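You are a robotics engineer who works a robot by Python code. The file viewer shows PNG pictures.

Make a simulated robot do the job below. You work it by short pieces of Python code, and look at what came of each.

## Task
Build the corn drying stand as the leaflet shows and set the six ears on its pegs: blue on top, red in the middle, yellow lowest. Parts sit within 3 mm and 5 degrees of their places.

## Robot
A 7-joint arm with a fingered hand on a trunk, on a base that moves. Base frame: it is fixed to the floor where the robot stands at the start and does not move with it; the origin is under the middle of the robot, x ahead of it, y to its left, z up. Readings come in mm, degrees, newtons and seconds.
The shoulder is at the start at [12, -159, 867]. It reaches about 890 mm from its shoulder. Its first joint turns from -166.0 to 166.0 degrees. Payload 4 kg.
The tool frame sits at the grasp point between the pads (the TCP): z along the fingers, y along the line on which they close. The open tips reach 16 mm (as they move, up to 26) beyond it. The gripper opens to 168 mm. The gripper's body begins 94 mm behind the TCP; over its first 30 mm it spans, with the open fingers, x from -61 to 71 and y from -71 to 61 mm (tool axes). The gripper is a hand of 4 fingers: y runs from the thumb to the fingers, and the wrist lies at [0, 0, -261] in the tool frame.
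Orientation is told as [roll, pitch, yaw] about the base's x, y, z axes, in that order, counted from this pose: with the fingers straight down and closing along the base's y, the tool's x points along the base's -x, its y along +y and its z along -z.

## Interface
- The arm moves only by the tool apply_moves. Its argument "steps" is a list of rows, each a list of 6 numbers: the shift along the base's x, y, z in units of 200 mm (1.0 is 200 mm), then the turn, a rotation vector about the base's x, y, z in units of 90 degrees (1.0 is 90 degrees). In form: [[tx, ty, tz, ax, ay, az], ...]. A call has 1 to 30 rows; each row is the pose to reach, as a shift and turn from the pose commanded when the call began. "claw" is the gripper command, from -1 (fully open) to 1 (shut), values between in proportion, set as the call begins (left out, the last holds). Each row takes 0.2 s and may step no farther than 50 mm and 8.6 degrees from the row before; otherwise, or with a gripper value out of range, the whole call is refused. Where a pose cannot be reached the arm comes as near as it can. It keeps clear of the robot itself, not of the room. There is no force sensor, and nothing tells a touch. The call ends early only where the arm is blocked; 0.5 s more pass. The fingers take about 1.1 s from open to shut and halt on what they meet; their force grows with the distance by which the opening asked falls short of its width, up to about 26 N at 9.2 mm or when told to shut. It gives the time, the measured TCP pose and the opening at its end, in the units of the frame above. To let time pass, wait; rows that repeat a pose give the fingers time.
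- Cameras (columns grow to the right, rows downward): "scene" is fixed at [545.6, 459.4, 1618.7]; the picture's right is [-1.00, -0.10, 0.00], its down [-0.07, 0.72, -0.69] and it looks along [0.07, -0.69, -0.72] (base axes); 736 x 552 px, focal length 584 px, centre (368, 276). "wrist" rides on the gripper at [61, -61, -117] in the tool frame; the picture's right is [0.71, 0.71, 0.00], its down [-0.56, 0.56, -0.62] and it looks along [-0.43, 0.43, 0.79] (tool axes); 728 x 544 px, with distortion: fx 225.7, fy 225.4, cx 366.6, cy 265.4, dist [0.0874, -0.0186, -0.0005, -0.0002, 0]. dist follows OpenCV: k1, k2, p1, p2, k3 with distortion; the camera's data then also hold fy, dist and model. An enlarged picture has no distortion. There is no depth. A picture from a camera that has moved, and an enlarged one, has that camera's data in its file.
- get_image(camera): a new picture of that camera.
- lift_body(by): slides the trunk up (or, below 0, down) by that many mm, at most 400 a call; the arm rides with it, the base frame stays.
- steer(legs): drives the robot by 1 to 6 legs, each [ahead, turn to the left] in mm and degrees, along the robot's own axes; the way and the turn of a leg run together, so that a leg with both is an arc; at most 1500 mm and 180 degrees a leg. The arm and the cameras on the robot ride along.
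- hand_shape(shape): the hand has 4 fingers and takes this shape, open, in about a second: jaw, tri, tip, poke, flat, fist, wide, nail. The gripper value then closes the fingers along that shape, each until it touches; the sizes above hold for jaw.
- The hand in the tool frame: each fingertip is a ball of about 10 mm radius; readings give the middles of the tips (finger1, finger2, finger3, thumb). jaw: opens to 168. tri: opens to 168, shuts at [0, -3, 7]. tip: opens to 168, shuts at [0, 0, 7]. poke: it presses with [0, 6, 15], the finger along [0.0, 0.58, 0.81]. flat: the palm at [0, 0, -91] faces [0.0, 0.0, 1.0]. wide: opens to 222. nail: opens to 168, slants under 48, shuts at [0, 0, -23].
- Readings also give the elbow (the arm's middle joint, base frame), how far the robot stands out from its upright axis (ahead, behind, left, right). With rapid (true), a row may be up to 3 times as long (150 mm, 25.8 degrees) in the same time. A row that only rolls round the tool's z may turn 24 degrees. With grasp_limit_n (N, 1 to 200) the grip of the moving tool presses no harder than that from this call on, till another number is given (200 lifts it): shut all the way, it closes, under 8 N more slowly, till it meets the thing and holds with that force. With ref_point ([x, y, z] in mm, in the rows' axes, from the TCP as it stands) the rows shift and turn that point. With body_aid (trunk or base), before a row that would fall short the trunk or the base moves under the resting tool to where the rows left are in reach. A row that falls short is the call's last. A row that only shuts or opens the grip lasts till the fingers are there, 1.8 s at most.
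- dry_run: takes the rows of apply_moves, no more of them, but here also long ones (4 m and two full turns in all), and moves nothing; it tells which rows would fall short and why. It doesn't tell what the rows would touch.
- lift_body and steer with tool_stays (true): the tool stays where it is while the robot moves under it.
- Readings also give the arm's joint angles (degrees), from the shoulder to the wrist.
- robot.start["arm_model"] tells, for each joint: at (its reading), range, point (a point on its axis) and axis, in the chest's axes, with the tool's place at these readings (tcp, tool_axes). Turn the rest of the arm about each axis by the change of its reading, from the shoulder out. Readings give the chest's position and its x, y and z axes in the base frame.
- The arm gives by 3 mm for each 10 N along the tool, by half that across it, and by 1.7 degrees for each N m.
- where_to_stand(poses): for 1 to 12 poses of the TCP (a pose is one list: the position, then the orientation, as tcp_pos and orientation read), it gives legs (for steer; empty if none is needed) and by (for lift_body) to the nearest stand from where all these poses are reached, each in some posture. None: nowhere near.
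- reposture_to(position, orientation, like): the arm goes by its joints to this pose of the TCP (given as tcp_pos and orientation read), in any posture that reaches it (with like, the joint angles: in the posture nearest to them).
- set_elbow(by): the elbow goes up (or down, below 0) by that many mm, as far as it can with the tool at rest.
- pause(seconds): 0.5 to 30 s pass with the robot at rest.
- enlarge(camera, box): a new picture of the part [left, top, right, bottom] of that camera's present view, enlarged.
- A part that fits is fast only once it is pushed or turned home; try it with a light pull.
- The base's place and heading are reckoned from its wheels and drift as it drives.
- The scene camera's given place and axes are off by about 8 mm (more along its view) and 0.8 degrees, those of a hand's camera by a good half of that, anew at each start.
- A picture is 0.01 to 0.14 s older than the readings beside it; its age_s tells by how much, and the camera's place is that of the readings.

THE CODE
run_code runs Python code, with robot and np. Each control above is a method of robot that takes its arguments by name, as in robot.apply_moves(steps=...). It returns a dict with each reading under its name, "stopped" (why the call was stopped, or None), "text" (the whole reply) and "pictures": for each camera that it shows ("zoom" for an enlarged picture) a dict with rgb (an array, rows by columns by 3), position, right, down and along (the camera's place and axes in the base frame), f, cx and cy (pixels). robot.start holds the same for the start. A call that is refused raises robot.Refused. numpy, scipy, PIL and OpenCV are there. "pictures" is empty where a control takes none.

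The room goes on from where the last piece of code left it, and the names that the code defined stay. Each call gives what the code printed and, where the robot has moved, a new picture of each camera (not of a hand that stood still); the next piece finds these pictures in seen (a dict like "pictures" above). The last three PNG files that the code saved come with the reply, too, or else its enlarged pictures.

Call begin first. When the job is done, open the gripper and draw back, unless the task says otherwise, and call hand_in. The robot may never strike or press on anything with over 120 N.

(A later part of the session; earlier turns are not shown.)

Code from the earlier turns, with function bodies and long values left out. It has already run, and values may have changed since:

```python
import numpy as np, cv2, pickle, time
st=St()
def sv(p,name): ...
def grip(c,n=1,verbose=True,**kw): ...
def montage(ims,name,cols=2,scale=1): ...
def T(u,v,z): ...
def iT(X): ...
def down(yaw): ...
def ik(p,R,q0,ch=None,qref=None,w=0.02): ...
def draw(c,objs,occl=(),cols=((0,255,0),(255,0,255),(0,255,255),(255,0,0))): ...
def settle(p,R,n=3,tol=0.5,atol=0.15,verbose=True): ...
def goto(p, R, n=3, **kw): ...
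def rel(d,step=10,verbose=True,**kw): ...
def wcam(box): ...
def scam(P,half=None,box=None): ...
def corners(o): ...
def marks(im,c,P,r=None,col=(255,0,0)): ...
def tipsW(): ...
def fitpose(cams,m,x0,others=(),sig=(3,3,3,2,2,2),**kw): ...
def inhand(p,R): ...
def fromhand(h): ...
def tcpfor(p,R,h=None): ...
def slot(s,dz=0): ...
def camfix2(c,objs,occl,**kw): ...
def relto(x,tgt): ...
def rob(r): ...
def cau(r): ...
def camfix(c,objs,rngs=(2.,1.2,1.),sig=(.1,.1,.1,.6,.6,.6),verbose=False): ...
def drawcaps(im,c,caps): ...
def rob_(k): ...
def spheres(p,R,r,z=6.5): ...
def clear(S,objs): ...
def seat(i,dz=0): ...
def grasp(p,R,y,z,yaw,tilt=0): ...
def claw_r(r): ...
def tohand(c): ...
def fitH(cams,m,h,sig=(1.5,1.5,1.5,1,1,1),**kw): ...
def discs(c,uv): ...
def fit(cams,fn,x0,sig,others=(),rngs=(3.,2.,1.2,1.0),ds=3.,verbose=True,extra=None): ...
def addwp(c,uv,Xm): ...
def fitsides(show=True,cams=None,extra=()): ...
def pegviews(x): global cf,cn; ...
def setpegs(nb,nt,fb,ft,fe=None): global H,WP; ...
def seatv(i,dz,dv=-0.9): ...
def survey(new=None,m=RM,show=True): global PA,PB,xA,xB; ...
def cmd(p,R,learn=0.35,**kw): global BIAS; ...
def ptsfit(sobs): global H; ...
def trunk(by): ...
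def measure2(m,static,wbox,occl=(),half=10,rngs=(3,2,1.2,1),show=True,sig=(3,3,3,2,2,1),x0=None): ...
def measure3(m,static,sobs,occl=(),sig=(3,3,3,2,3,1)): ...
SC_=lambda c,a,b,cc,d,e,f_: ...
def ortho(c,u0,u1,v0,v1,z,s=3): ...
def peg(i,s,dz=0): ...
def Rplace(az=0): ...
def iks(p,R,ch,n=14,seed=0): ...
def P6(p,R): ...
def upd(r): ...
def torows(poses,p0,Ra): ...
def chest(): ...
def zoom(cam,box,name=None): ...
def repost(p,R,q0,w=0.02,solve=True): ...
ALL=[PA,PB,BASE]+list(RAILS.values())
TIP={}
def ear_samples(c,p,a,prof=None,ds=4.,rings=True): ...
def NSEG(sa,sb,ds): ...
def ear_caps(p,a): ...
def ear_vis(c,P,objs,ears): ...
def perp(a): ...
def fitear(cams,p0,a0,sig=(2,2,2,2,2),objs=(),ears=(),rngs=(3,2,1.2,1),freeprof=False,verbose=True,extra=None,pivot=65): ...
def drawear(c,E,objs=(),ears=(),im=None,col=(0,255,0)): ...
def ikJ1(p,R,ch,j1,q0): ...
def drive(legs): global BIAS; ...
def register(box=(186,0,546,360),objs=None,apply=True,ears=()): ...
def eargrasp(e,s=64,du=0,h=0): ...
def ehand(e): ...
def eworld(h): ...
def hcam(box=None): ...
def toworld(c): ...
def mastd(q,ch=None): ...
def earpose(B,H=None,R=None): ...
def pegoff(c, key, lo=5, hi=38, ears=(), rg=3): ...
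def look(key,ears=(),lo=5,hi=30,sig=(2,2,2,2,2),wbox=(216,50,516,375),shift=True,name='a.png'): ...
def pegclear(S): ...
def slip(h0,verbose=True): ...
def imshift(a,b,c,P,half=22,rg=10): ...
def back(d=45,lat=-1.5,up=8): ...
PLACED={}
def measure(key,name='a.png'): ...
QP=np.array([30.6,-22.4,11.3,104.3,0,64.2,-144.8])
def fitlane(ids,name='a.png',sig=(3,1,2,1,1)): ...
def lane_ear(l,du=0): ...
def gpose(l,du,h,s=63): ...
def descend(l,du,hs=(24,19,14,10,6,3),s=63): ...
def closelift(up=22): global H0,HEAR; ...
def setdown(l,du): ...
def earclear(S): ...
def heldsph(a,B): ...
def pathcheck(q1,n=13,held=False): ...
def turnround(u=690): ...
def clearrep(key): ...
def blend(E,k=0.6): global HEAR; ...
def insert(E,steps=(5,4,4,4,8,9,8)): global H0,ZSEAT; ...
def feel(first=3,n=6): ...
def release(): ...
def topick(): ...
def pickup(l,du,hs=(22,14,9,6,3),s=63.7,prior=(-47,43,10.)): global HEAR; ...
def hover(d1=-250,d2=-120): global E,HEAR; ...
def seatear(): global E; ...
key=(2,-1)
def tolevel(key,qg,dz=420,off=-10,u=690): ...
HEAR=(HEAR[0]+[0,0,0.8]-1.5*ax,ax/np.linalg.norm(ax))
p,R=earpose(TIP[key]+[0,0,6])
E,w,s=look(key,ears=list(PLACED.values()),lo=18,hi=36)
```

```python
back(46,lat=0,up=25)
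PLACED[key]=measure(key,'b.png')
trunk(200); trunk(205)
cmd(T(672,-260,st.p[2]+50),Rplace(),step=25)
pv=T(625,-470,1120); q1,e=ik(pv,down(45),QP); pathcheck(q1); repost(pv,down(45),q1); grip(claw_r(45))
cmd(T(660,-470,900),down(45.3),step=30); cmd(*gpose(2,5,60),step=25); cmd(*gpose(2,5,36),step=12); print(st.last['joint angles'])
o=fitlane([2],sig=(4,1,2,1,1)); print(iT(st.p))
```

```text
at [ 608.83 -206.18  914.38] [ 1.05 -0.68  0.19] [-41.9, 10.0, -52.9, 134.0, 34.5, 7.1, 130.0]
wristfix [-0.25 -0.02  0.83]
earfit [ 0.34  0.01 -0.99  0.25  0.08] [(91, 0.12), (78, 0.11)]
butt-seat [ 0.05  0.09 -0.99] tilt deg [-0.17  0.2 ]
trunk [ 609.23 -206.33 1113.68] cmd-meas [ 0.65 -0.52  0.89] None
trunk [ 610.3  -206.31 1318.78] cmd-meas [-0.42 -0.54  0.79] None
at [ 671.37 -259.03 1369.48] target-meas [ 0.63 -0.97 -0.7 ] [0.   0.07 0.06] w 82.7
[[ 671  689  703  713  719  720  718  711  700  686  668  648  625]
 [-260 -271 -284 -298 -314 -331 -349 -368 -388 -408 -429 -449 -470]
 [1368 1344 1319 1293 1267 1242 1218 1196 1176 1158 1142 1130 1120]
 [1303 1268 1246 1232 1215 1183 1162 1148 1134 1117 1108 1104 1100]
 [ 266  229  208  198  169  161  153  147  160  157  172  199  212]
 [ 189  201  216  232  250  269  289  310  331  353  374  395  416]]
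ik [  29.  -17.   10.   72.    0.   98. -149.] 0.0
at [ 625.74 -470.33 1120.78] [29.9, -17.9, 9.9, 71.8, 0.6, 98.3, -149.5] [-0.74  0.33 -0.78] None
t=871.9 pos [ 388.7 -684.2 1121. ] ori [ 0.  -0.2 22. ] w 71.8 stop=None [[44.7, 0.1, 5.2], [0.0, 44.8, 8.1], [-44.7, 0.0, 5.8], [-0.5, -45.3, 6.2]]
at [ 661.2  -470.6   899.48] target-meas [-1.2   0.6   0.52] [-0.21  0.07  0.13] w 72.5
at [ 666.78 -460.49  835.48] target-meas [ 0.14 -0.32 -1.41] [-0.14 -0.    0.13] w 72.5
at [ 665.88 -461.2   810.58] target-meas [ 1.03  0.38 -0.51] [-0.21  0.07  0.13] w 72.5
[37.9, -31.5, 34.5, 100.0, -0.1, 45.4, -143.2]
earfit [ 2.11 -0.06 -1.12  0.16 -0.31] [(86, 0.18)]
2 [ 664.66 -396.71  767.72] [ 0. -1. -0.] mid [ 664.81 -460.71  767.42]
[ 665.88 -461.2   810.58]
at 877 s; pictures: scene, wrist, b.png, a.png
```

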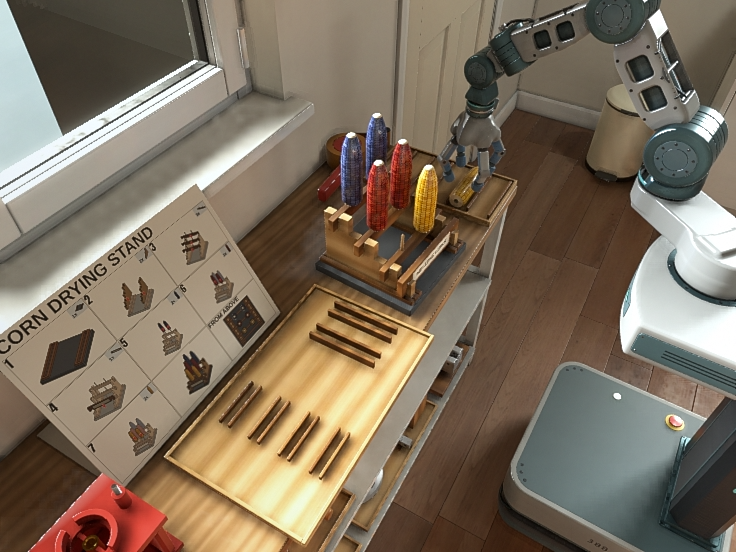

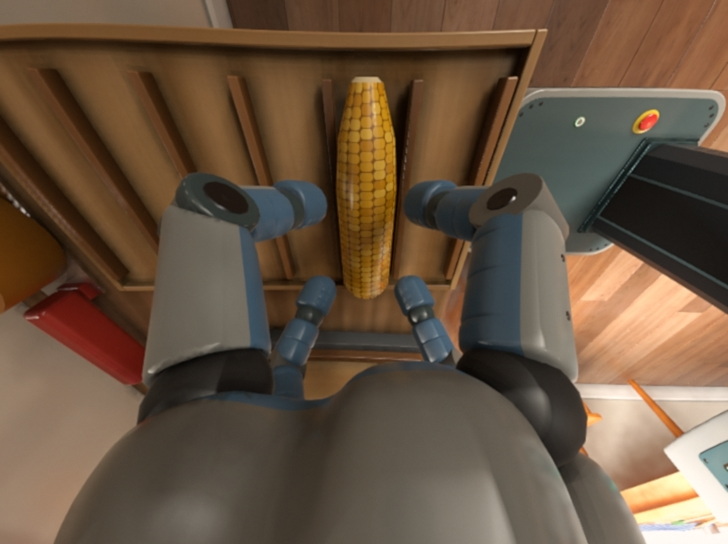

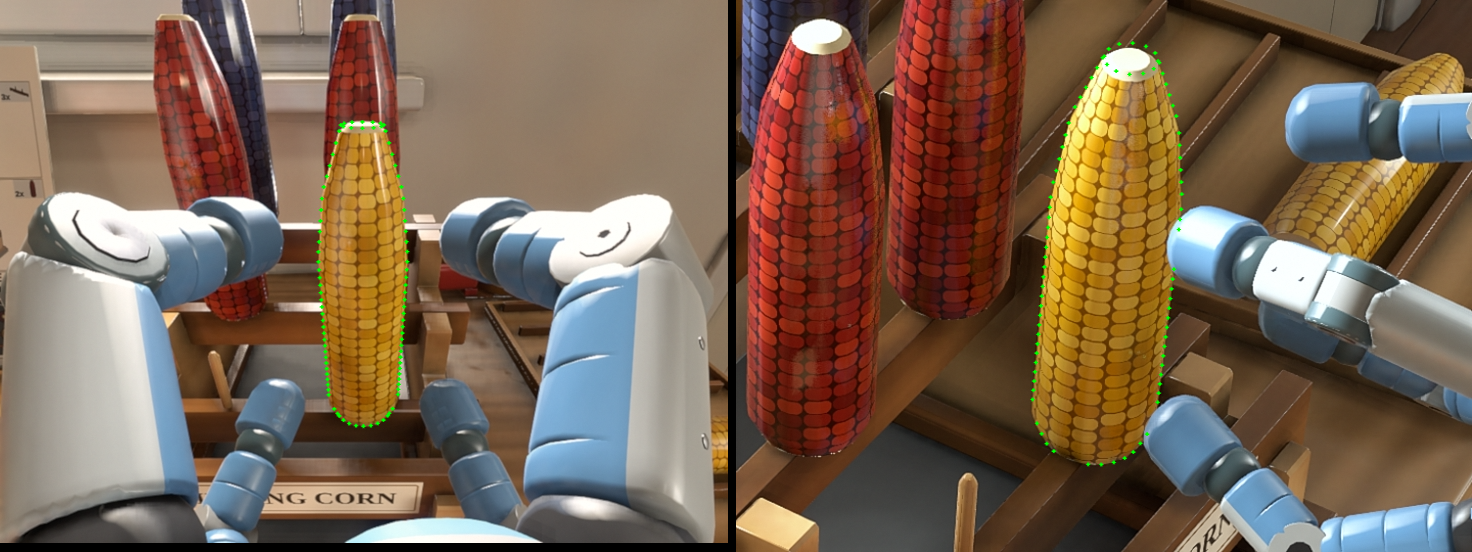

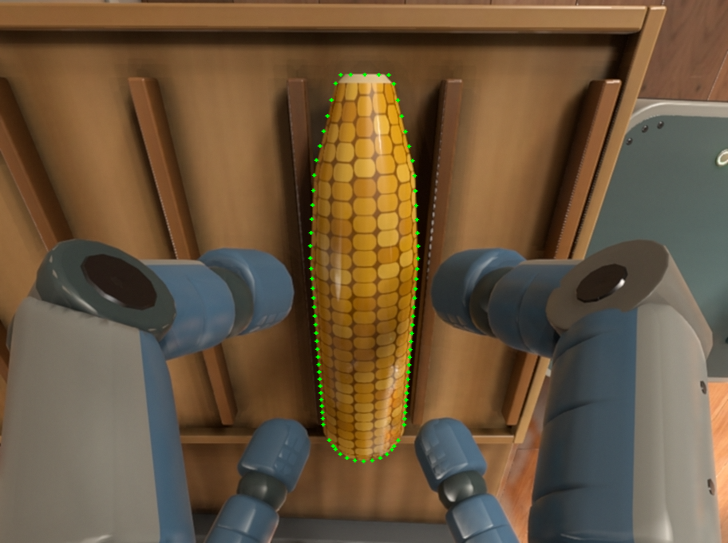

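```python
pickup(2,4.0,hs=(22,12,6,3),s=63,prior=(-44,46,10))
```

```text
at [ 665.54 -462.43  795.58] target-meas [0.37 1.62 0.49] [-0.14  0.14  0.13] w 72.5
at [ 664.27 -461.24  787.08] target-meas [ 1.65  0.42 -1.01] [-0.14  0.14  0.13] w 72.5
at [ 665.28 -461.57  779.58] target-meas [0.64 0.75 0.49] [-0.14  0.14  0.13] w 72.5
at [ 664.58 -461.21  776.78] target-meas [1.33 0.4  0.29] [-0.21  0.07  0.13] w 72.5
[[44.7, 0.1, 5.2], [0.0, 44.8, 8.1], [-44.7, 0.0, 5.8], [-0.5, -45.3, 6.2]]
t=883.2 pos [ 427.3 -691.1  776.6] ori [ 0.1 -0.2 22. ] w 61.8 stop=None [[39.7, -0.5, 6.2], [0.8, 37.8, 5.6], [-37.7, 0.6, 6.2], [0.6, -37.9, 5.6]]
[[39.7, -0.5, 6.2], [0.8, 37.8, 5.6], [-37.7, 0.6, 6.2], [0.6, -37.9, 5.6]] 61.7
at [ 666.11 -461.21  779.88] cmd-meas [-0.47  0.24  2.16] [-0.14  0.14  0.13] w 61.6
slip px [(0, 0, 1.0), (0, 0, 1.0), (0, 0, 1.0), (0, 0, 1.0)]
[[39.7, -0.5, 6.2], [0.8, 37.8, 5.6], [-37.7, 0.6, 6.2], [0.6, -37.9, 5.6]]
at [ 664.75 -461.36  806.28] cmd-meas [0.88 0.39 0.76] [-0.14  0.14  0.13] w 61.6
slip px [(0, 0, 0.99), (0, 0, 1.0), (0, 0, 1.0), (0, 0, 1.0)]
[[39.7, -0.5, 6.2], [0.8, 37.8, 5.6], [-37.7, 0.6, 6.2], [0.6, -37.9, 5.6]]
earfit [ 0.89  1.12 -0.87 -0.12  0.59] [(60, 0.19)]
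(array([-45.34,  45.89,   9.55]), array([ 0.71, -0.71, -0.01]))
[ 664.2  -396.83  796.9 ] [ 0.   -1.    0.01]
at 888 s; pictures: scene, wrist, a.png
```

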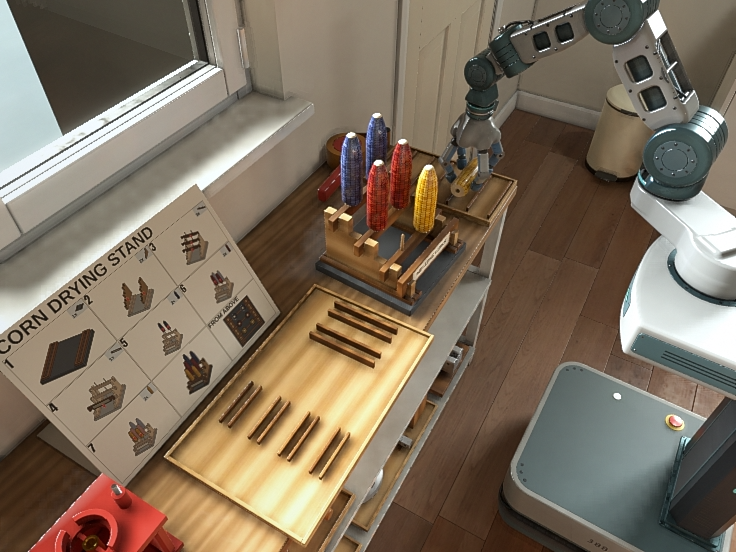

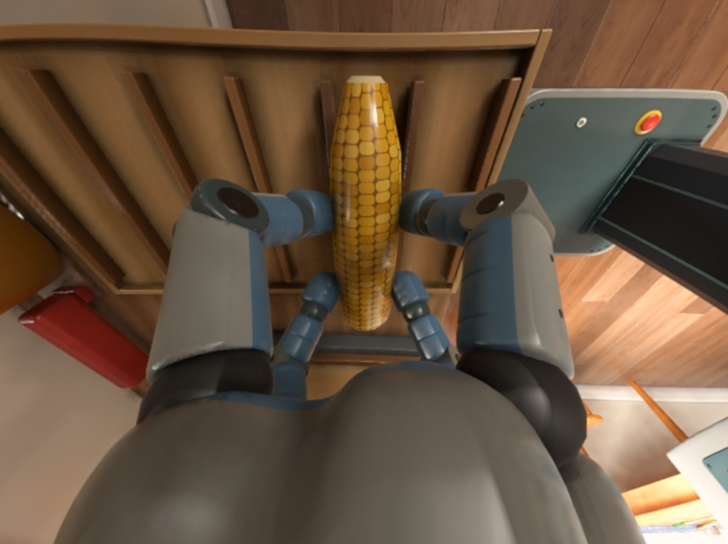

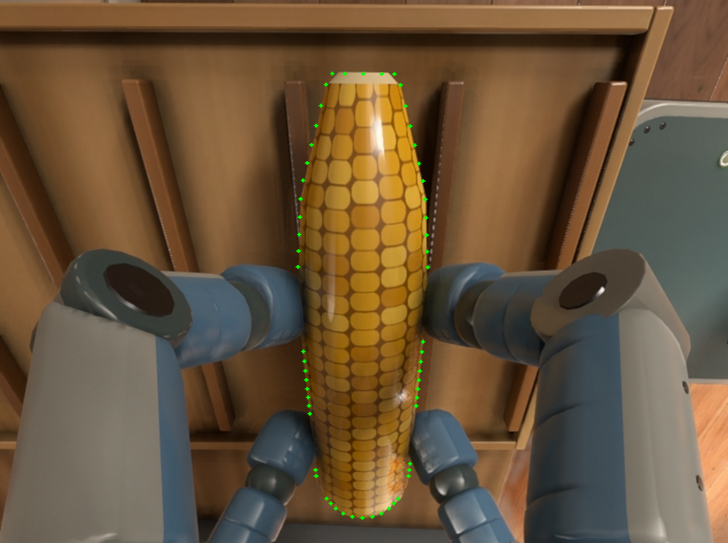

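```python
key=(2,1); clearrep(key)
tolevel(key,[-51,9,-29,110,44,6,129],dz=455,u=625)
```

```text
38 0 100 74.1 75 [98.8, 91.0, 48.4, 33.1, 18.5]
38 0 50 38.3 38 [98.8, 91.0, 48.1, 32.8, 18.5]
38 0 0 11.7 13 [98.8, 91.0, 48.1, 32.8, 18.5]
38 20 5 17.4 20 [117.2, 110.5, 63.9, 51.4, 25.4]
38 48 25 42.4 45 [143.5, 138.1, 88.0, 78.2, 39.9]
50 0 100 71.7 74 [95.7, 93.4, 43.3, 37.7, 11.5]
50 0 50 37.1 37 [95.7, 93.4, 42.8, 37.1, 11.5]
50 0 0 8.6 22 [95.7, 93.4, 42.8, 37.1, 11.4]
50 20 5 18.7 28 [114.4, 112.7, 59.5, 54.8, 17.5]
50 48 25 44.7 48 [141.2, 139.9, 84.6, 80.9, 33.9]
at [ 664.65 -461.62  881.08] target-meas [ 0.11  0.26 -1.08] [-0.14  0.14 -0.17] w 61.6
at [ 623.83 -471.48  979.68] target-meas [1.17 1.48 0.32] [-0.14  0.14 -0.17] w 61.6
at [ 627.29 -469.89  979.08] target-meas [-2.29 -0.11  0.92] [ 0.01 -0.22  0.13] w 60.3
at [ 624.83 -470.5   980.68] target-meas [ 0.17  0.5  -0.68] [ 0.03  0.3  -0.07] w 60.3
at [ 624.57 -469.64  978.68] target-meas [ 0.43 -0.36  1.32] [ 0.03 -0.1  -0.17] w 60.3
at [ 622.98 -468.47  981.48] target-meas [ 2.02 -1.53 -1.48] [ 0.    0.   -0.07] w 60.2
at [ 625.66 -470.15 1098.58] target-meas [-0.66  0.15  1.42] [ 0.08  0.06 -0.17] w 60.2
[4.7, 19.0, 9.0, 77.4, -0.8, 93.6, 120.2] [[37.3, 0.1, 6.0], [0.8, 37.8, 5.6], [-37.7, 0.6, 6.2], [-0.2, -37.6, 6.1]]
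slip px [(7, 0, 0.6), (-1, 1, 0.95), (-1, 0, 0.62), (-1, 9, 0.52)]
[-52.  10. -29. 107.  45.   8. 127.] 0.001248436345079955
at [ 705.95 -367.26 1138.78] target-meas [-0.43 -0.7  -0.83] [0.08 0.2  0.16] w 60.2
[2.2, -4.2, -1.2, 85.5, 22.7, 71.8, 118.9]
[[ 706  718  728  734  737  737  734  728  719  707  691  673  653]
 [-368 -344 -320 -297 -273 -251 -229 -208 -188 -170 -154 -139 -127]
 [1139 1153 1170 1188 1208 1228 1250 1272 1295 1318 1341 1364 1387]
 [1088 1098 1110 1125 1141 1159 1178 1199 1220 1242 1265 1288 1311]
 [ 119  112  102   99  106  113  126  145  168  194  217  242  270]
 [ 343  328  312  296  279  263  247  232  217  202  188  176  164]]
ik [-52.  10. -29. 107.  45.   8. 127.] 0.0
at [ 651.39 -126.94 1387.88] [-51.9, 8.9, -29.1, 107.3, 46.0, 8.3, 126.6] [ 1.41  0.31 -0.86] None
[[37.3, 0.1, 6.0], [-0.3, 36.8, 5.7], [-37.7, 0.6, 6.2], [-0.2, -37.6, 6.1]]
at 908 s; pictures: scene, wrist, 1442_zoom.png
```

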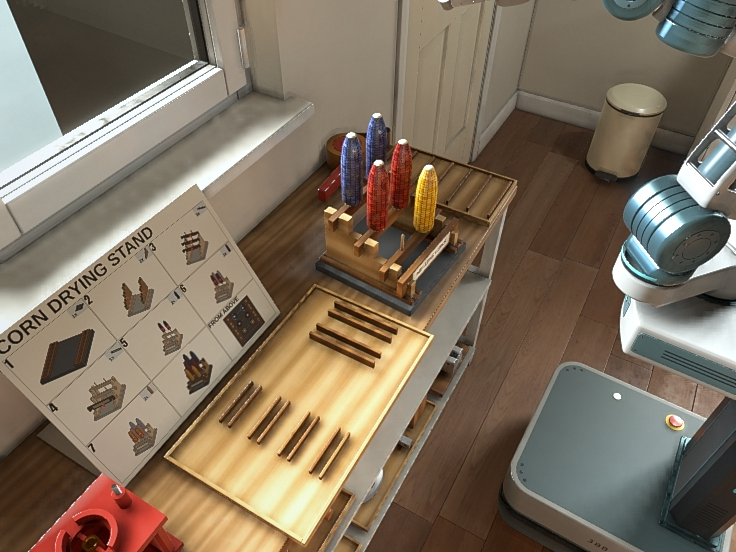

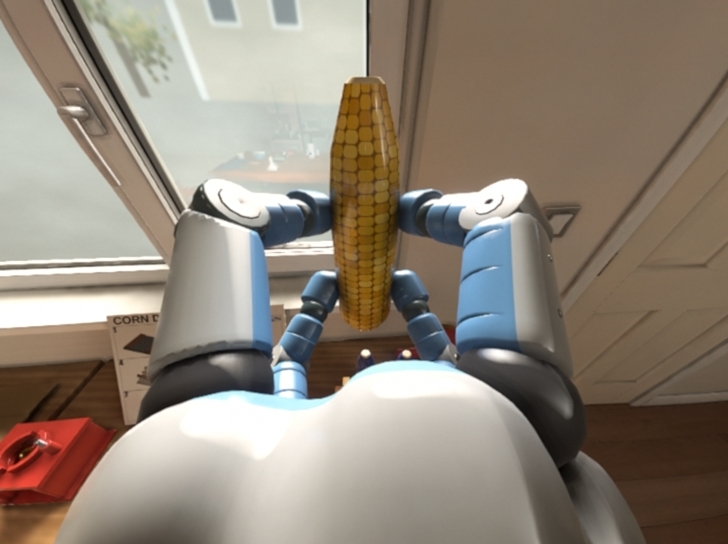

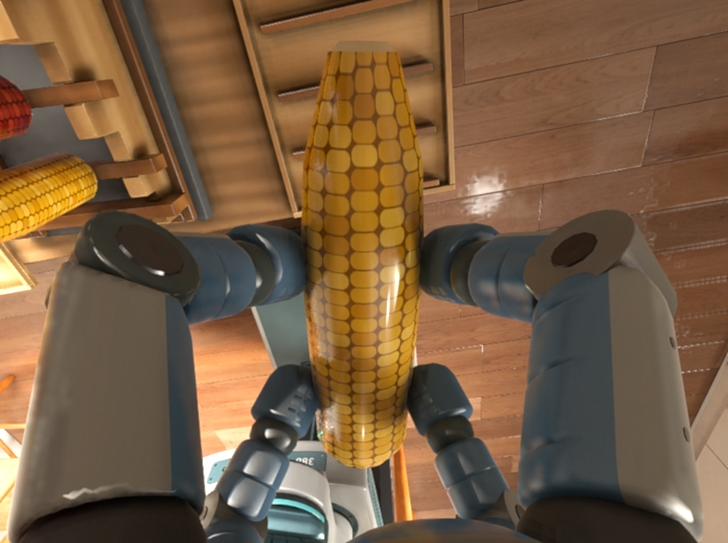

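```python
trunk(-285); h=hcam(); Hn=fitear([h],*HEAR,sig=(2,2,2,2,2)); print(Hn)
ax=np.array([Hn[1][0],Hn[1][1],0.003]); HEAR=(np.r_[Hn[0][:2],9.7]-1.5*ax,ax/np.linalg.norm(ax))
d=iT(eworld(HEAR)[0]-TIP[key]); print(d); assert -20<d[0]<2 and abs(d[1])<6
trunk(-120); p,R=earpose(TIP[key]+[0,0,25]); cmd(p,R,step=8); print(st.last['joint angles'],mastd(np.array(st.last['joint angles'])))
E,w,s=look(key,ears=list(PLACED.values()))
```

```text
trunk [ 652.91 -126.94 1103.68] cmd-meas [-0.11  0.32 -1.66] None
earfit [ 0.42 -1.27 -0.5  -0.21 -1.06] [(58, 0.14)]
(array([-46.15,  45.76,   9.61]), array([ 0.71, -0.7 ,  0.01]))
[ -9.11   0.42 169.76]
trunk [ 653.09 -126.1   982.98] cmd-meas [-0.29 -0.53 -0.96] None
at [ 662.73 -127.52  960.48] target-meas [-0.97  0.54 -1.6 ] [0.17 0.03 0.12] w 60.8
[-50.3, 8.5, -29.5, 113.0, 44.2, 4.5, 130.1] 168
scenefix [-0.02 -0.02  0.03  0.    0.08  0.11]
peg in wrist: off 0.7 width 6.2
peg in scene: off -0.4 width 6.4
earfit [ 0.8   1.55 -0.1   0.62  0.81] [(64, 0.17), (68, 0.26)]
butt-tip [ 0.43 -0.23 26.52] axis [-0.02  0.01  1.  ]  by hand [ 1.   -0.77 26.61]
at 916 s; pictures: scene, wrist, a.png
```

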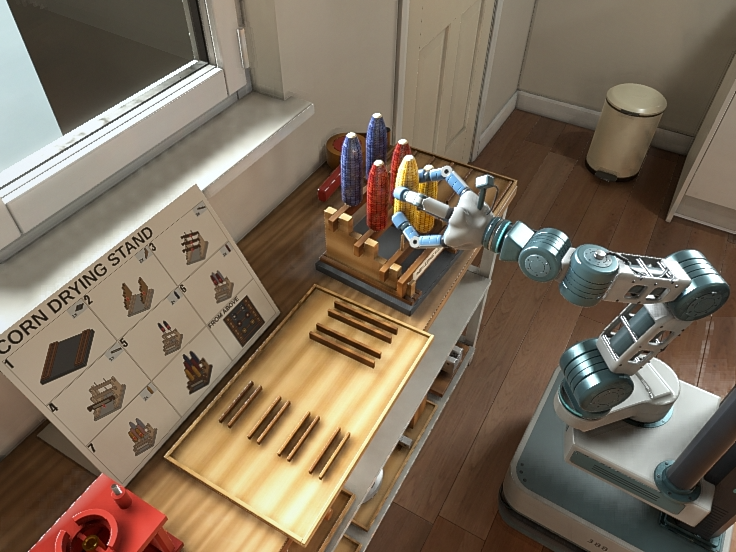

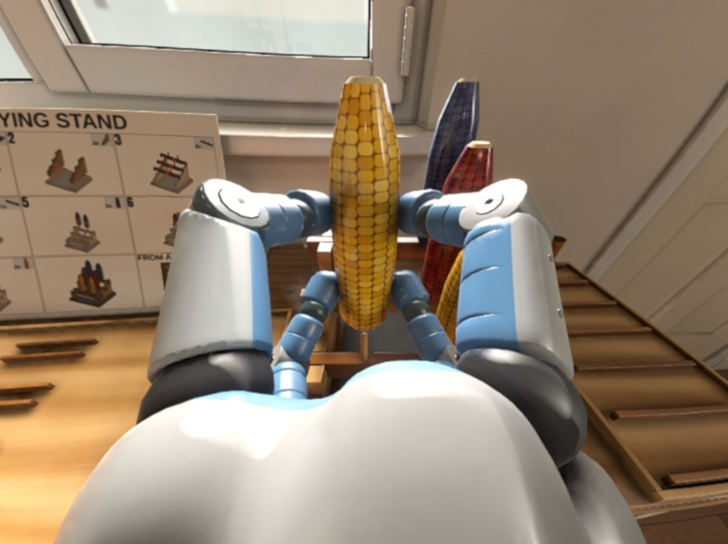

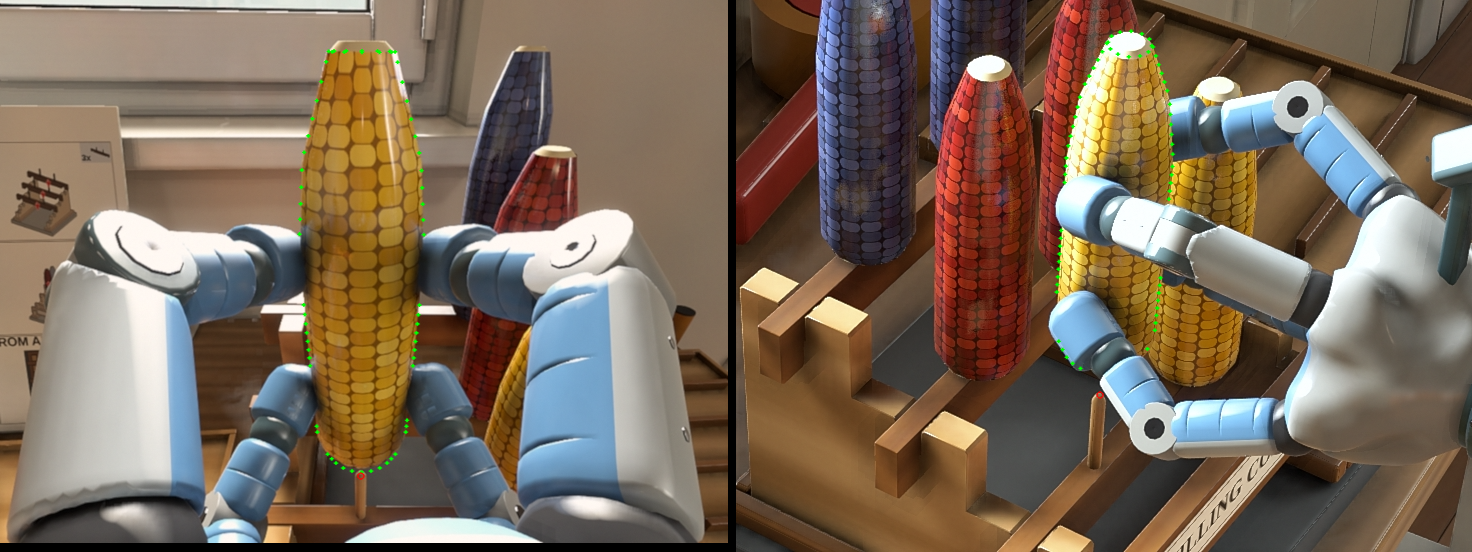

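```python
blend(E,0.5)
p,R=earpose(TIP[key]+[0,0,6]); cmd(p,R,step=7)
E,w,s=look(key,ears=list(PLACED.values()),lo=18,hi=36)
```

```text
at [ 660.6  -127.89  940.08] target-meas [ 2.02  0.5  -0.08] [-0.05 -0.09 -0.05] w 60.8
scenefix [-0.02 -0.02  0.03  0.    0.1   0.1 ]
peg in wrist: off 0.2 width 6.4
peg in scene: off -0.9 width 5.4
earfit [-0.71 -0.85 -0.05 -0.11  0.02] [(62, 0.24), (70, 0.18)]
butt-tip [-1.07 -0.44  6.02] axis [ 0. -0.  1.]  by hand [-2.12 -0.44  6.07]
at 917 s; pictures: scene, wrist, a.png
```

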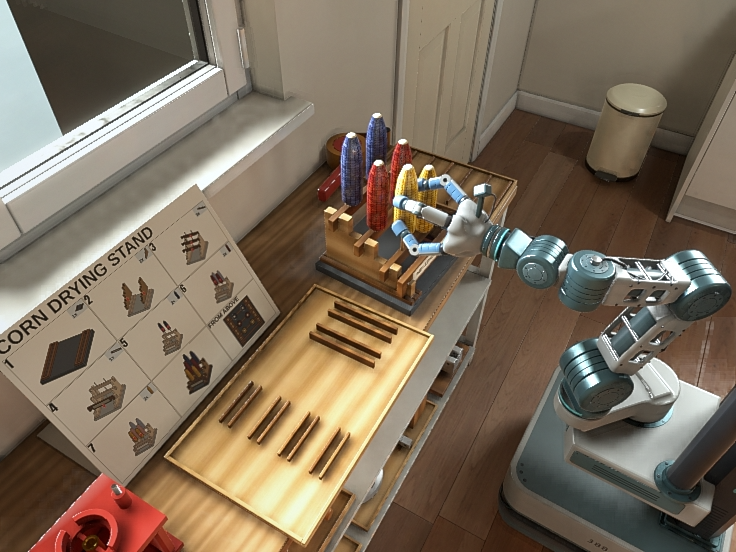

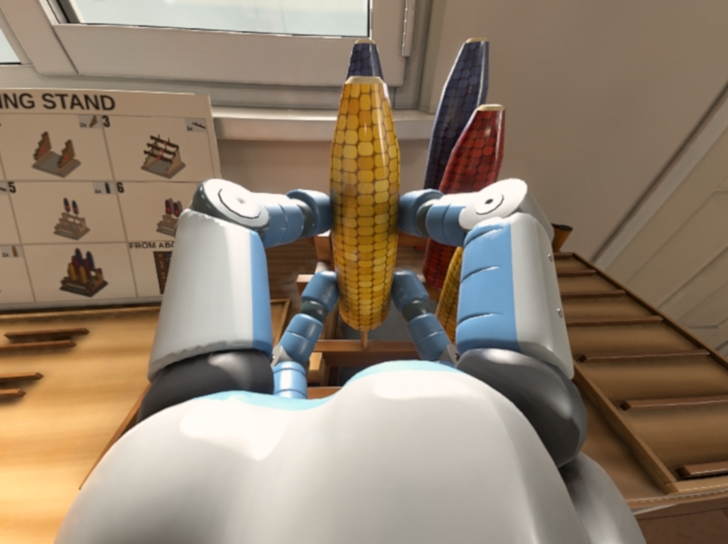

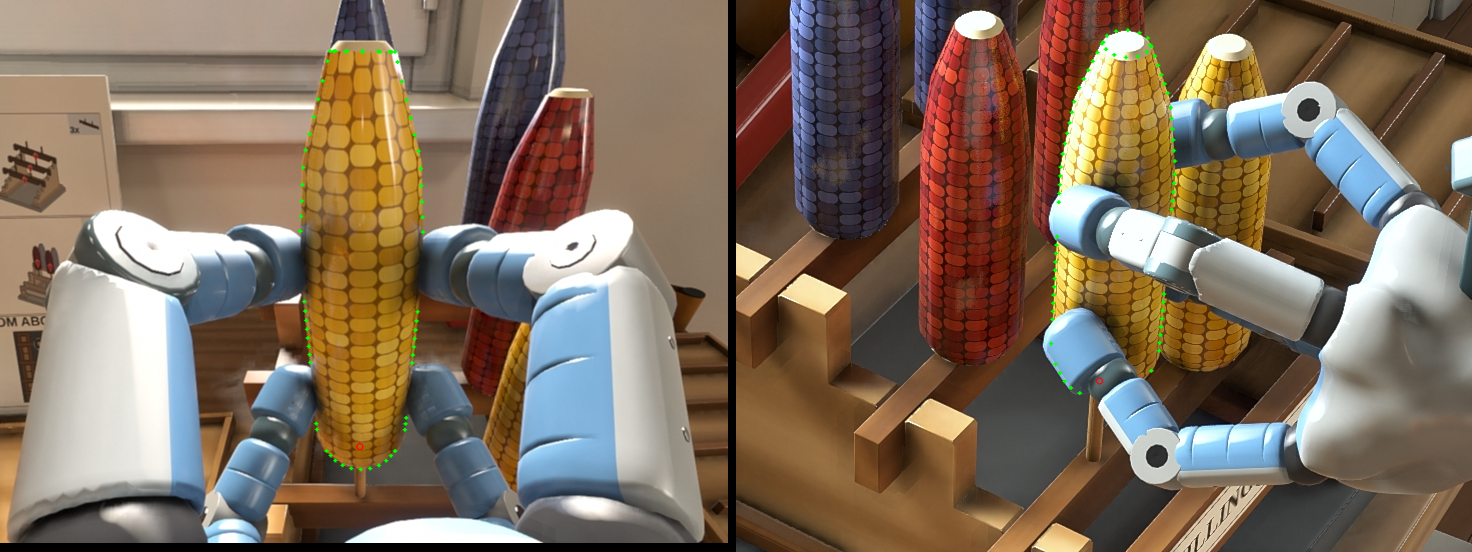

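```python
seatear()
```

```text
at [ 661.96 -127.75  940.08] cmd-meas [ 0.97  0.59 -0.71] [-0.05 -0.09 -0.05] w 60.8
at [ 662.8  -127.17  933.58] cmd-meas [0.13 0.01 0.79] [-0.05 -0.09 -0.05] w 60.8
slip px [(0, 0, 1.0), (0, 0, 1.0), (0, 0, 1.0), (0, 0, 1.0)]
at [ 661.75 -126.75  930.28] cmd-meas [ 1.18 -0.41  0.09] [-0.05 -0.09 -0.05] w 60.8
slip px [(0, 0, 1.0), (0, 0, 1.0), (0, 0, 1.0), (0, 0, 1.0)]
at [ 663.64 -128.11  926.98] cmd-meas [-0.71  0.96 -0.61] [-0.05 -0.09 -0.05] w 60.8
slip px [(0, 0, 1.0), (0, 0, 1.0), (0, 0, 1.0), (0, 0, 1.0)]
at [ 661.98 -127.3   924.08] cmd-meas [ 0.94  0.15 -1.71] [-0.05 -0.09 -0.05] w 60.6
slip px [(0, 0, 1.0), (0, 0, 1.0), (0, 0, 1.0), (0, 0, 0.99)]
at [ 662.65 -127.34  913.48] cmd-meas [0.27 0.18 0.89] [ 0.05 -0.17 -0.08] w 60.6
slip px [(0, 0, 1.0), (0, 0, 0.99), (0, 0, 1.0), (0, 0, 0.99)]
at [ 662.69 -127.43  905.38] cmd-meas [ 0.23  0.28 -0.01] [-0.05 -0.16  0.02] w 60.6
slip px [(0, 0, 0.99), (0, 1, 0.98), (0, 0, 0.99), (0, 0, 0.99)]
at [ 663.9  -126.7   897.28] cmd-meas [-0.97 -0.46  0.09] [-0.05 -0.16  0.02] w 60.6
slip px [(0, 0, 0.99), (0, 0, 0.98), (0, 0, 0.99), (0, 0, 0.98)]
to seat 5.7 [[36.9, 0.6, 5.4], [-0.3, 36.8, 5.7], [-37.7, 0.6, 6.2], [-0.2, -37.6, 6.1]]
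at [ 662.76 -127.84  895.68] cmd-meas [ 0.17  0.68 -1.62] [-0.05 -0.16  0.02] w 60.6
at [ 663.47 -127.97  893.48] cmd-meas [-0.54  0.82 -0.92] [-0.05 -0.16  0.02] w 60.6
  ear moved [-0.23  1.2 ] 0.98
at [ 663.41 -125.06  891.68] cmd-meas [-0.49 -2.1  -0.62] [-0.05 -0.16  0.02] w 60.6
  ear moved [-0.19  1.89] 0.96
at [ 663.27 -126.75  891.28] cmd-meas [-0.34 -0.41 -1.72] [-0.05 -0.16  0.02] w 60.6
  ear moved [-0.04  0.85] 0.98
at [ 663.26 -126.97  891.08] cmd-meas [-0.33 -0.18 -3.02] [ 0.06 -0.02 -0.12] w 60.8
  ear moved [ 0.09 -0.07] 0.97
seated
True -0.4845193851942895
scenefix [-0.03 -0.    0.04 -0.    0.08  0.07]
earfit [-0.17  0.58  0.18  0.27  0.2 ] [(62, 0.2), (63, 0.18)]
butt-tip [  0.47  -0.2  -42.74] axis [-0.  0.  1.]  by hand [  0.61   0.37 -42.92]
at 931 s; pictures: scene, wrist, a.png
```

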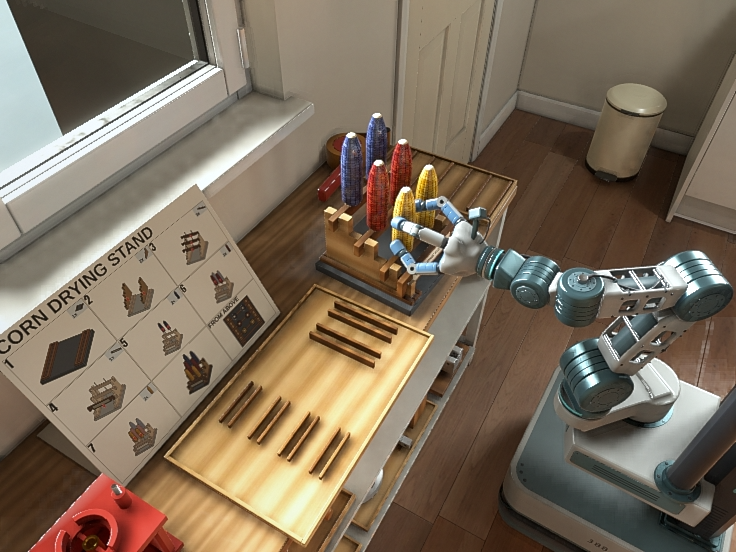

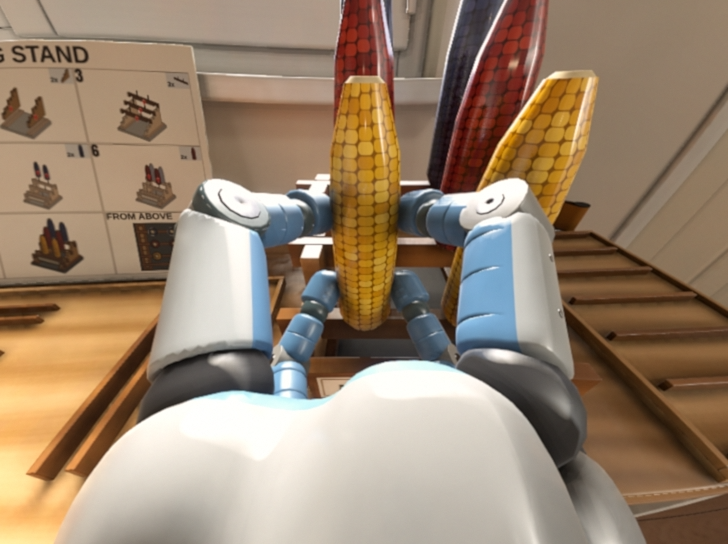

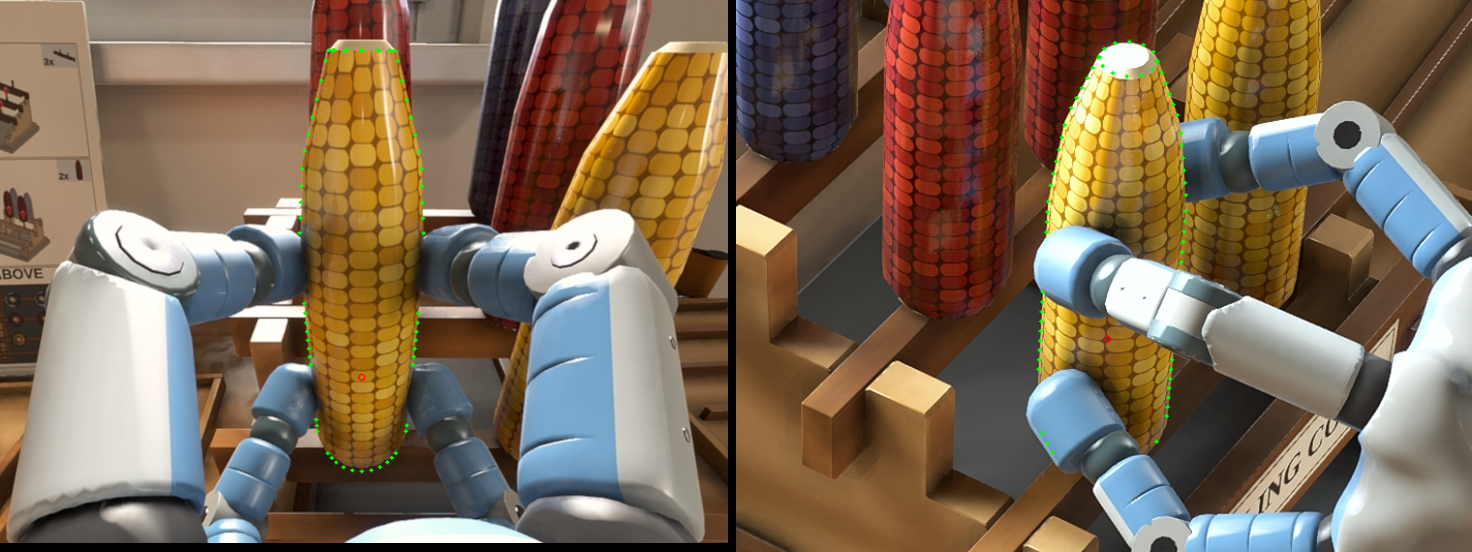

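```python
rel((0,0,2.5),step=2); grip(claw_r(46),n=2); grip(claw_r(50),n=2); sv(hcam((216,50,516,375)),'a.png')
```

```text
at [ 663.2  -127.1   890.68] cmd-meas [-0.28 -0.05 -0.12] [-0.15 -0.15  0.02] w 60.8
t=932.8 pos [ 557.2 -382.9  892.1] ori [-89.4  45.2  63.4] w 73.8 stop=None [[46.3, -0.3, 7.1], [0.4, 46.5, 6.7], [-45.4, -0.3, 6.1], [0.8, -46.3, 6.9]]
t=933.6 pos [ 557.3 -382.9  892. ] ori [-89.4  45.2  63.4] w 81.0 stop=None [[49.8, 0.1, 6.9], [0.1, 49.6, 5.9], [-49.4, 0.3, 6.0], [-0.1, -50.2, 6.8]]
at 934 s; pictures: scene, wrist, a.png
```

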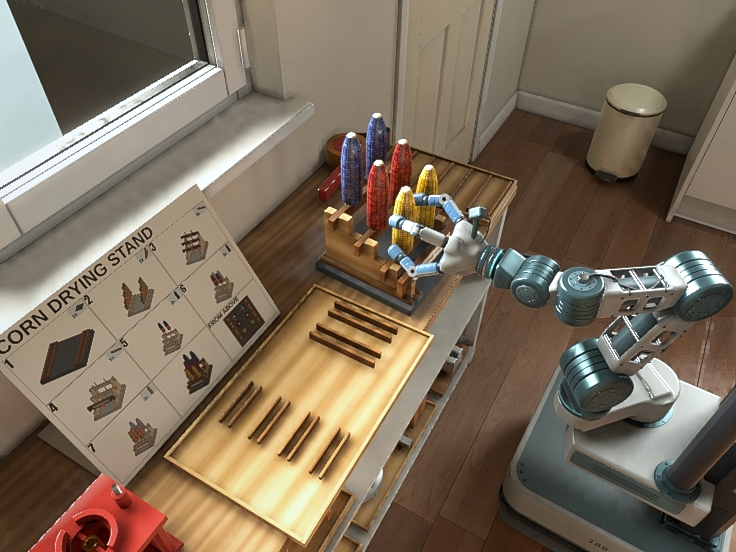

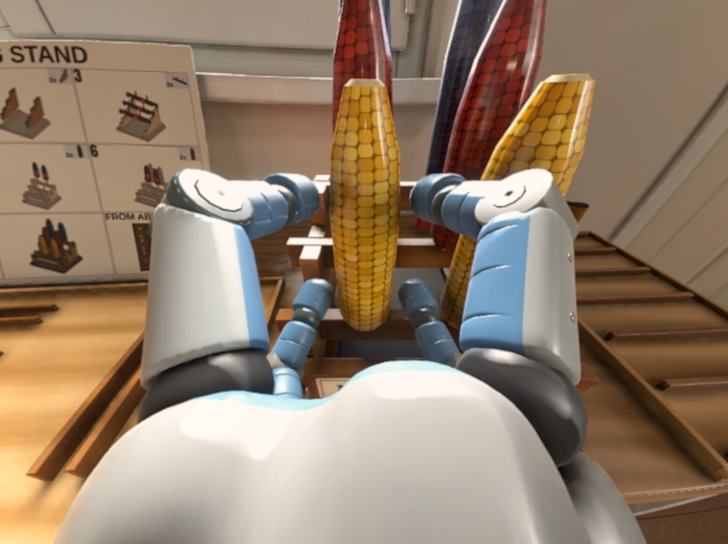

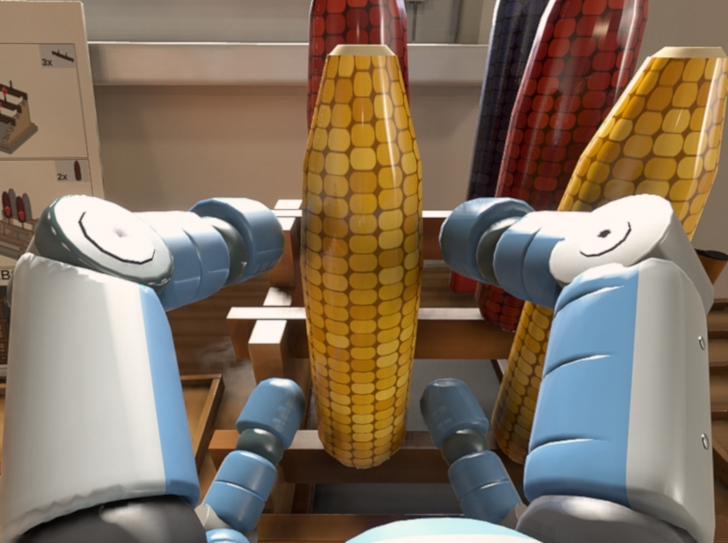

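```python
back(46,lat=0,up=25)
PLACED[key]=measure(key,'b.png')
rel((-5,-38,40),step=10)
drive([[-100,0]])
grip(-1.0,n=3)
w=toworld(hcam((246,90,486,370))); sv(w,'a.png')
s=scam(None,box=(290,100,500,320)); sv(s,'c.png')
```

```text
at [ 616.41 -124.51  915.48] [0.63 0.48 0.08] [-58.1, 10.1, -37.6, 126.5, 50.1, 1.1, 134.0]
wristfix [-0.5   0.2   0.84]
earfit [-0.28 -0.09 -1.29  0.35  0.07] [(87, 0.15), (71, 0.17)]
butt-seat [ 0.43 -0.55 -1.29] tilt deg [-0.2   0.29]
at [ 610.56 -162.69  957.38] cmd-meas [ 1.47  0.66 -1.82] [-0.16 -0.22  0.1 ] w 81.0
chest [ -26.37 -294.98  648.48] tcp [ 510.02 -160.58  957.08] None
t=940.8 pos [ 405.7 -352.9  957.3] ori [-89.4  45.1  63.3] w 166.5 stop=None [[93.3, -0.3, 6.9], [0.4, 92.5, 6.1], [-92.3, -0.3, 5.8], [-0.1, -92.7, 7.4]]
at 941 s; pictures: scene, wrist, b.png, a.png, c.png
```

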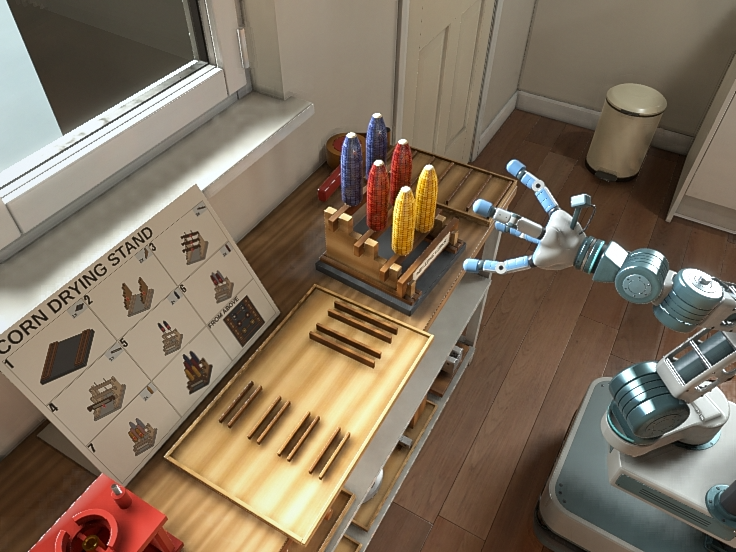

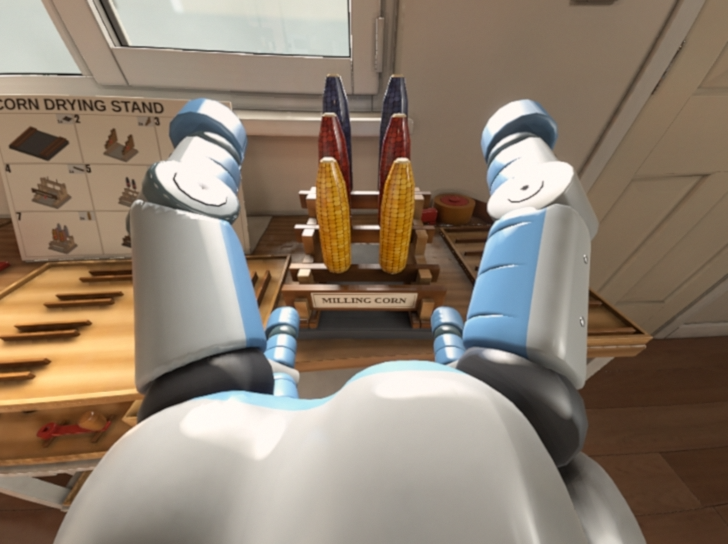

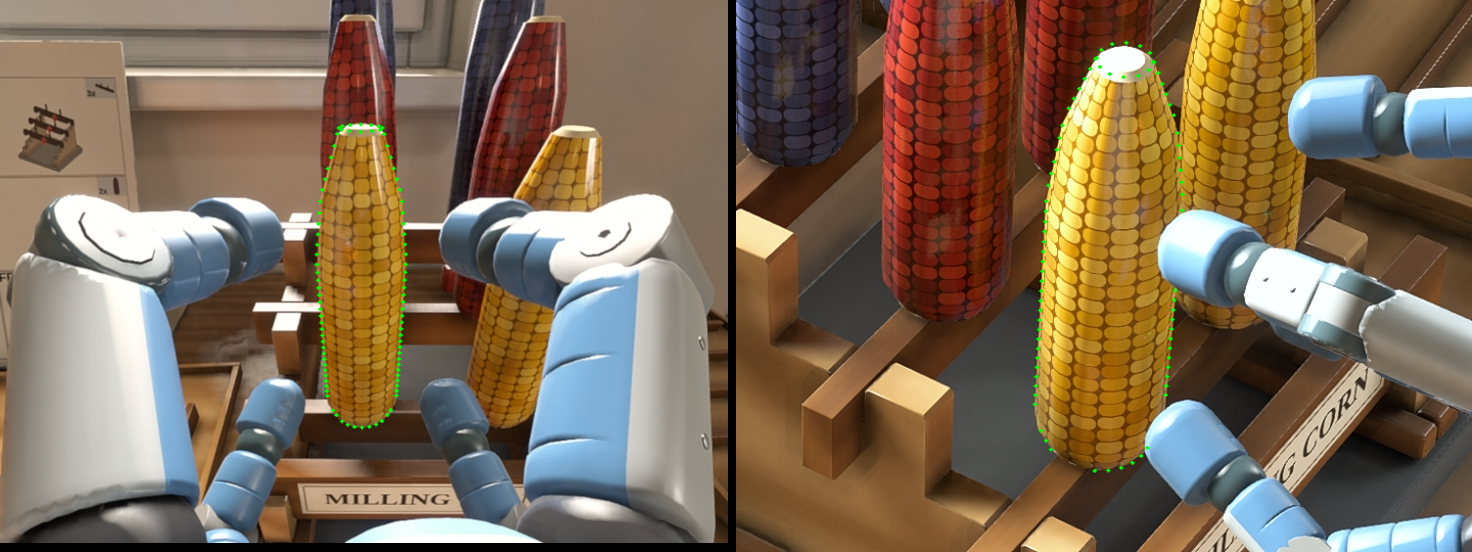

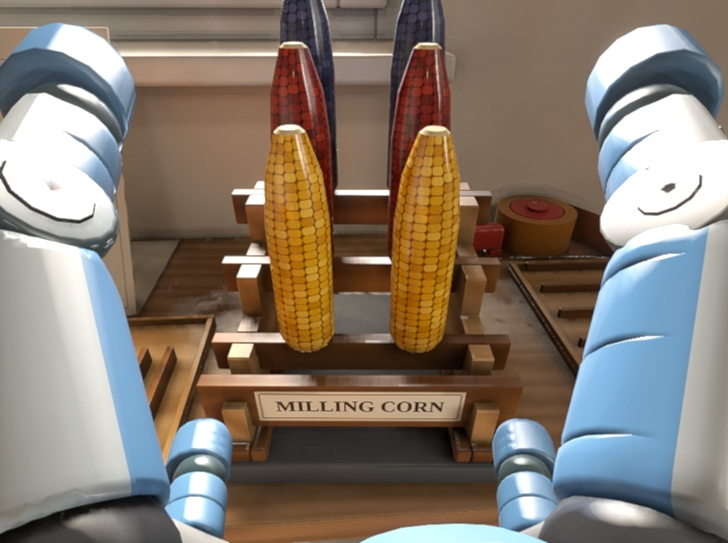

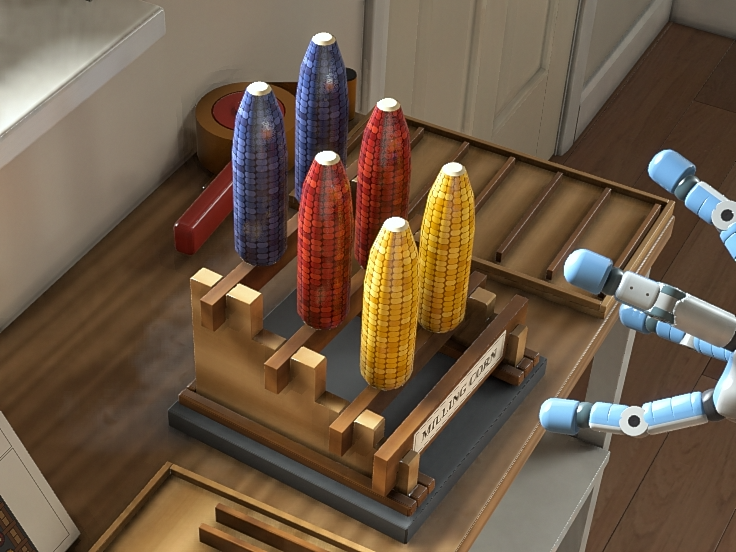

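```python
upd(robot.pause(seconds=5))
ideal=[(TIP[k]-[0,0,41],np.array([0,0,1.])) for k in TIP]; ec=[k for x in ideal for k in ear_caps(*x)]
s=scam(None,box=(300,105,480,320)); s0=s['caps']; s['caps']=s0+ec; s,x=camfix(s,ALL); print('scene fix',x)
w=toworld(hcam((266,60,466,345))); w0=w['caps']; w['caps']=w0+ec; w,x=camfix(w,ALL,sig=(.2,.2,.4,4,4,1.5),rngs=(4,3,2,1.2,1)); print('wrist fix',x)
a=draw(s,ALL); b=draw(w,ALL)
for k,e in zip(TIP,ideal):
    oc=[c for x in ideal if x is not e for c in ear_caps(*x)]
    s2=dict(s); s2['caps']=s0+oc; w2=dict(w); w2['caps']=w0+oc
    F=fitear([s2,w2],*e,sig=(2,2,2,2,2),objs=ALL); print(k,'off',iT(F[0]+70*F[1]-e[0]-70*e[1]),'tilt',np.degrees(iT(F[1])[:2]))
montage([a,b],'a.png')
lf=zoom('scene',(0,180,290,490)); sv(lf,'b.png')
now=robot.get_image(camera='scene')['pictures']['scene']['rgb']; montage([robot.start['pictures']['scene']['rgb'],now],'c.png')
```

```text
scene fix [-0.02  0.    0.04  0.02  0.04  0.08]
wrist fix [-0.05 -0.04  0.23 -0.59 -0.54  0.36]
earfit [-0.47  0.92 -2.06  0.06 -0.1 ] [(74, 0.21), (52, 0.31)]
(0, -1) off [-0.65 -0.79 -2.06] tilt [0.06 0.1 ]
earfit [ 0.78  0.13 -1.46 -0.33 -0.17] [(88, 0.3), (49, 0.14)]
(0, 1) off [-0.41  0.64 -1.46] tilt [ 0.29 -0.24]
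earfit [-0.2   0.16  0.2   1.19  0.13] [(71, 0.21), (54, 0.28)]
(1, -1) off [-0.12 -0.16  0.2 ] tilt [-0.59  1.04]
earfit [ 0.98  0.06  0.48 -0.19  0.11] [(83, 0.26), (53, 0.15)]
(1, 1) off [-0.45  0.85  0.48] tilt [-0.03 -0.22]
earfit [-0.04  0.31 -0.05  0.36 -0.06] [(73, 0.15), (92, 0.19)]
(2, -1) off [-0.28 -0.13 -0.05] tilt [-0.09  0.35]
earfit [-0.63 -0.01 -0.05 -0.31 -0.15] [(87, 0.32), (93, 0.16)]
(2, 1) off [ 0.28 -0.59 -0.05] tilt [ 0.26 -0.22]
at 946 s; pictures: scene, wrist, a.png, b.png, c.png
```

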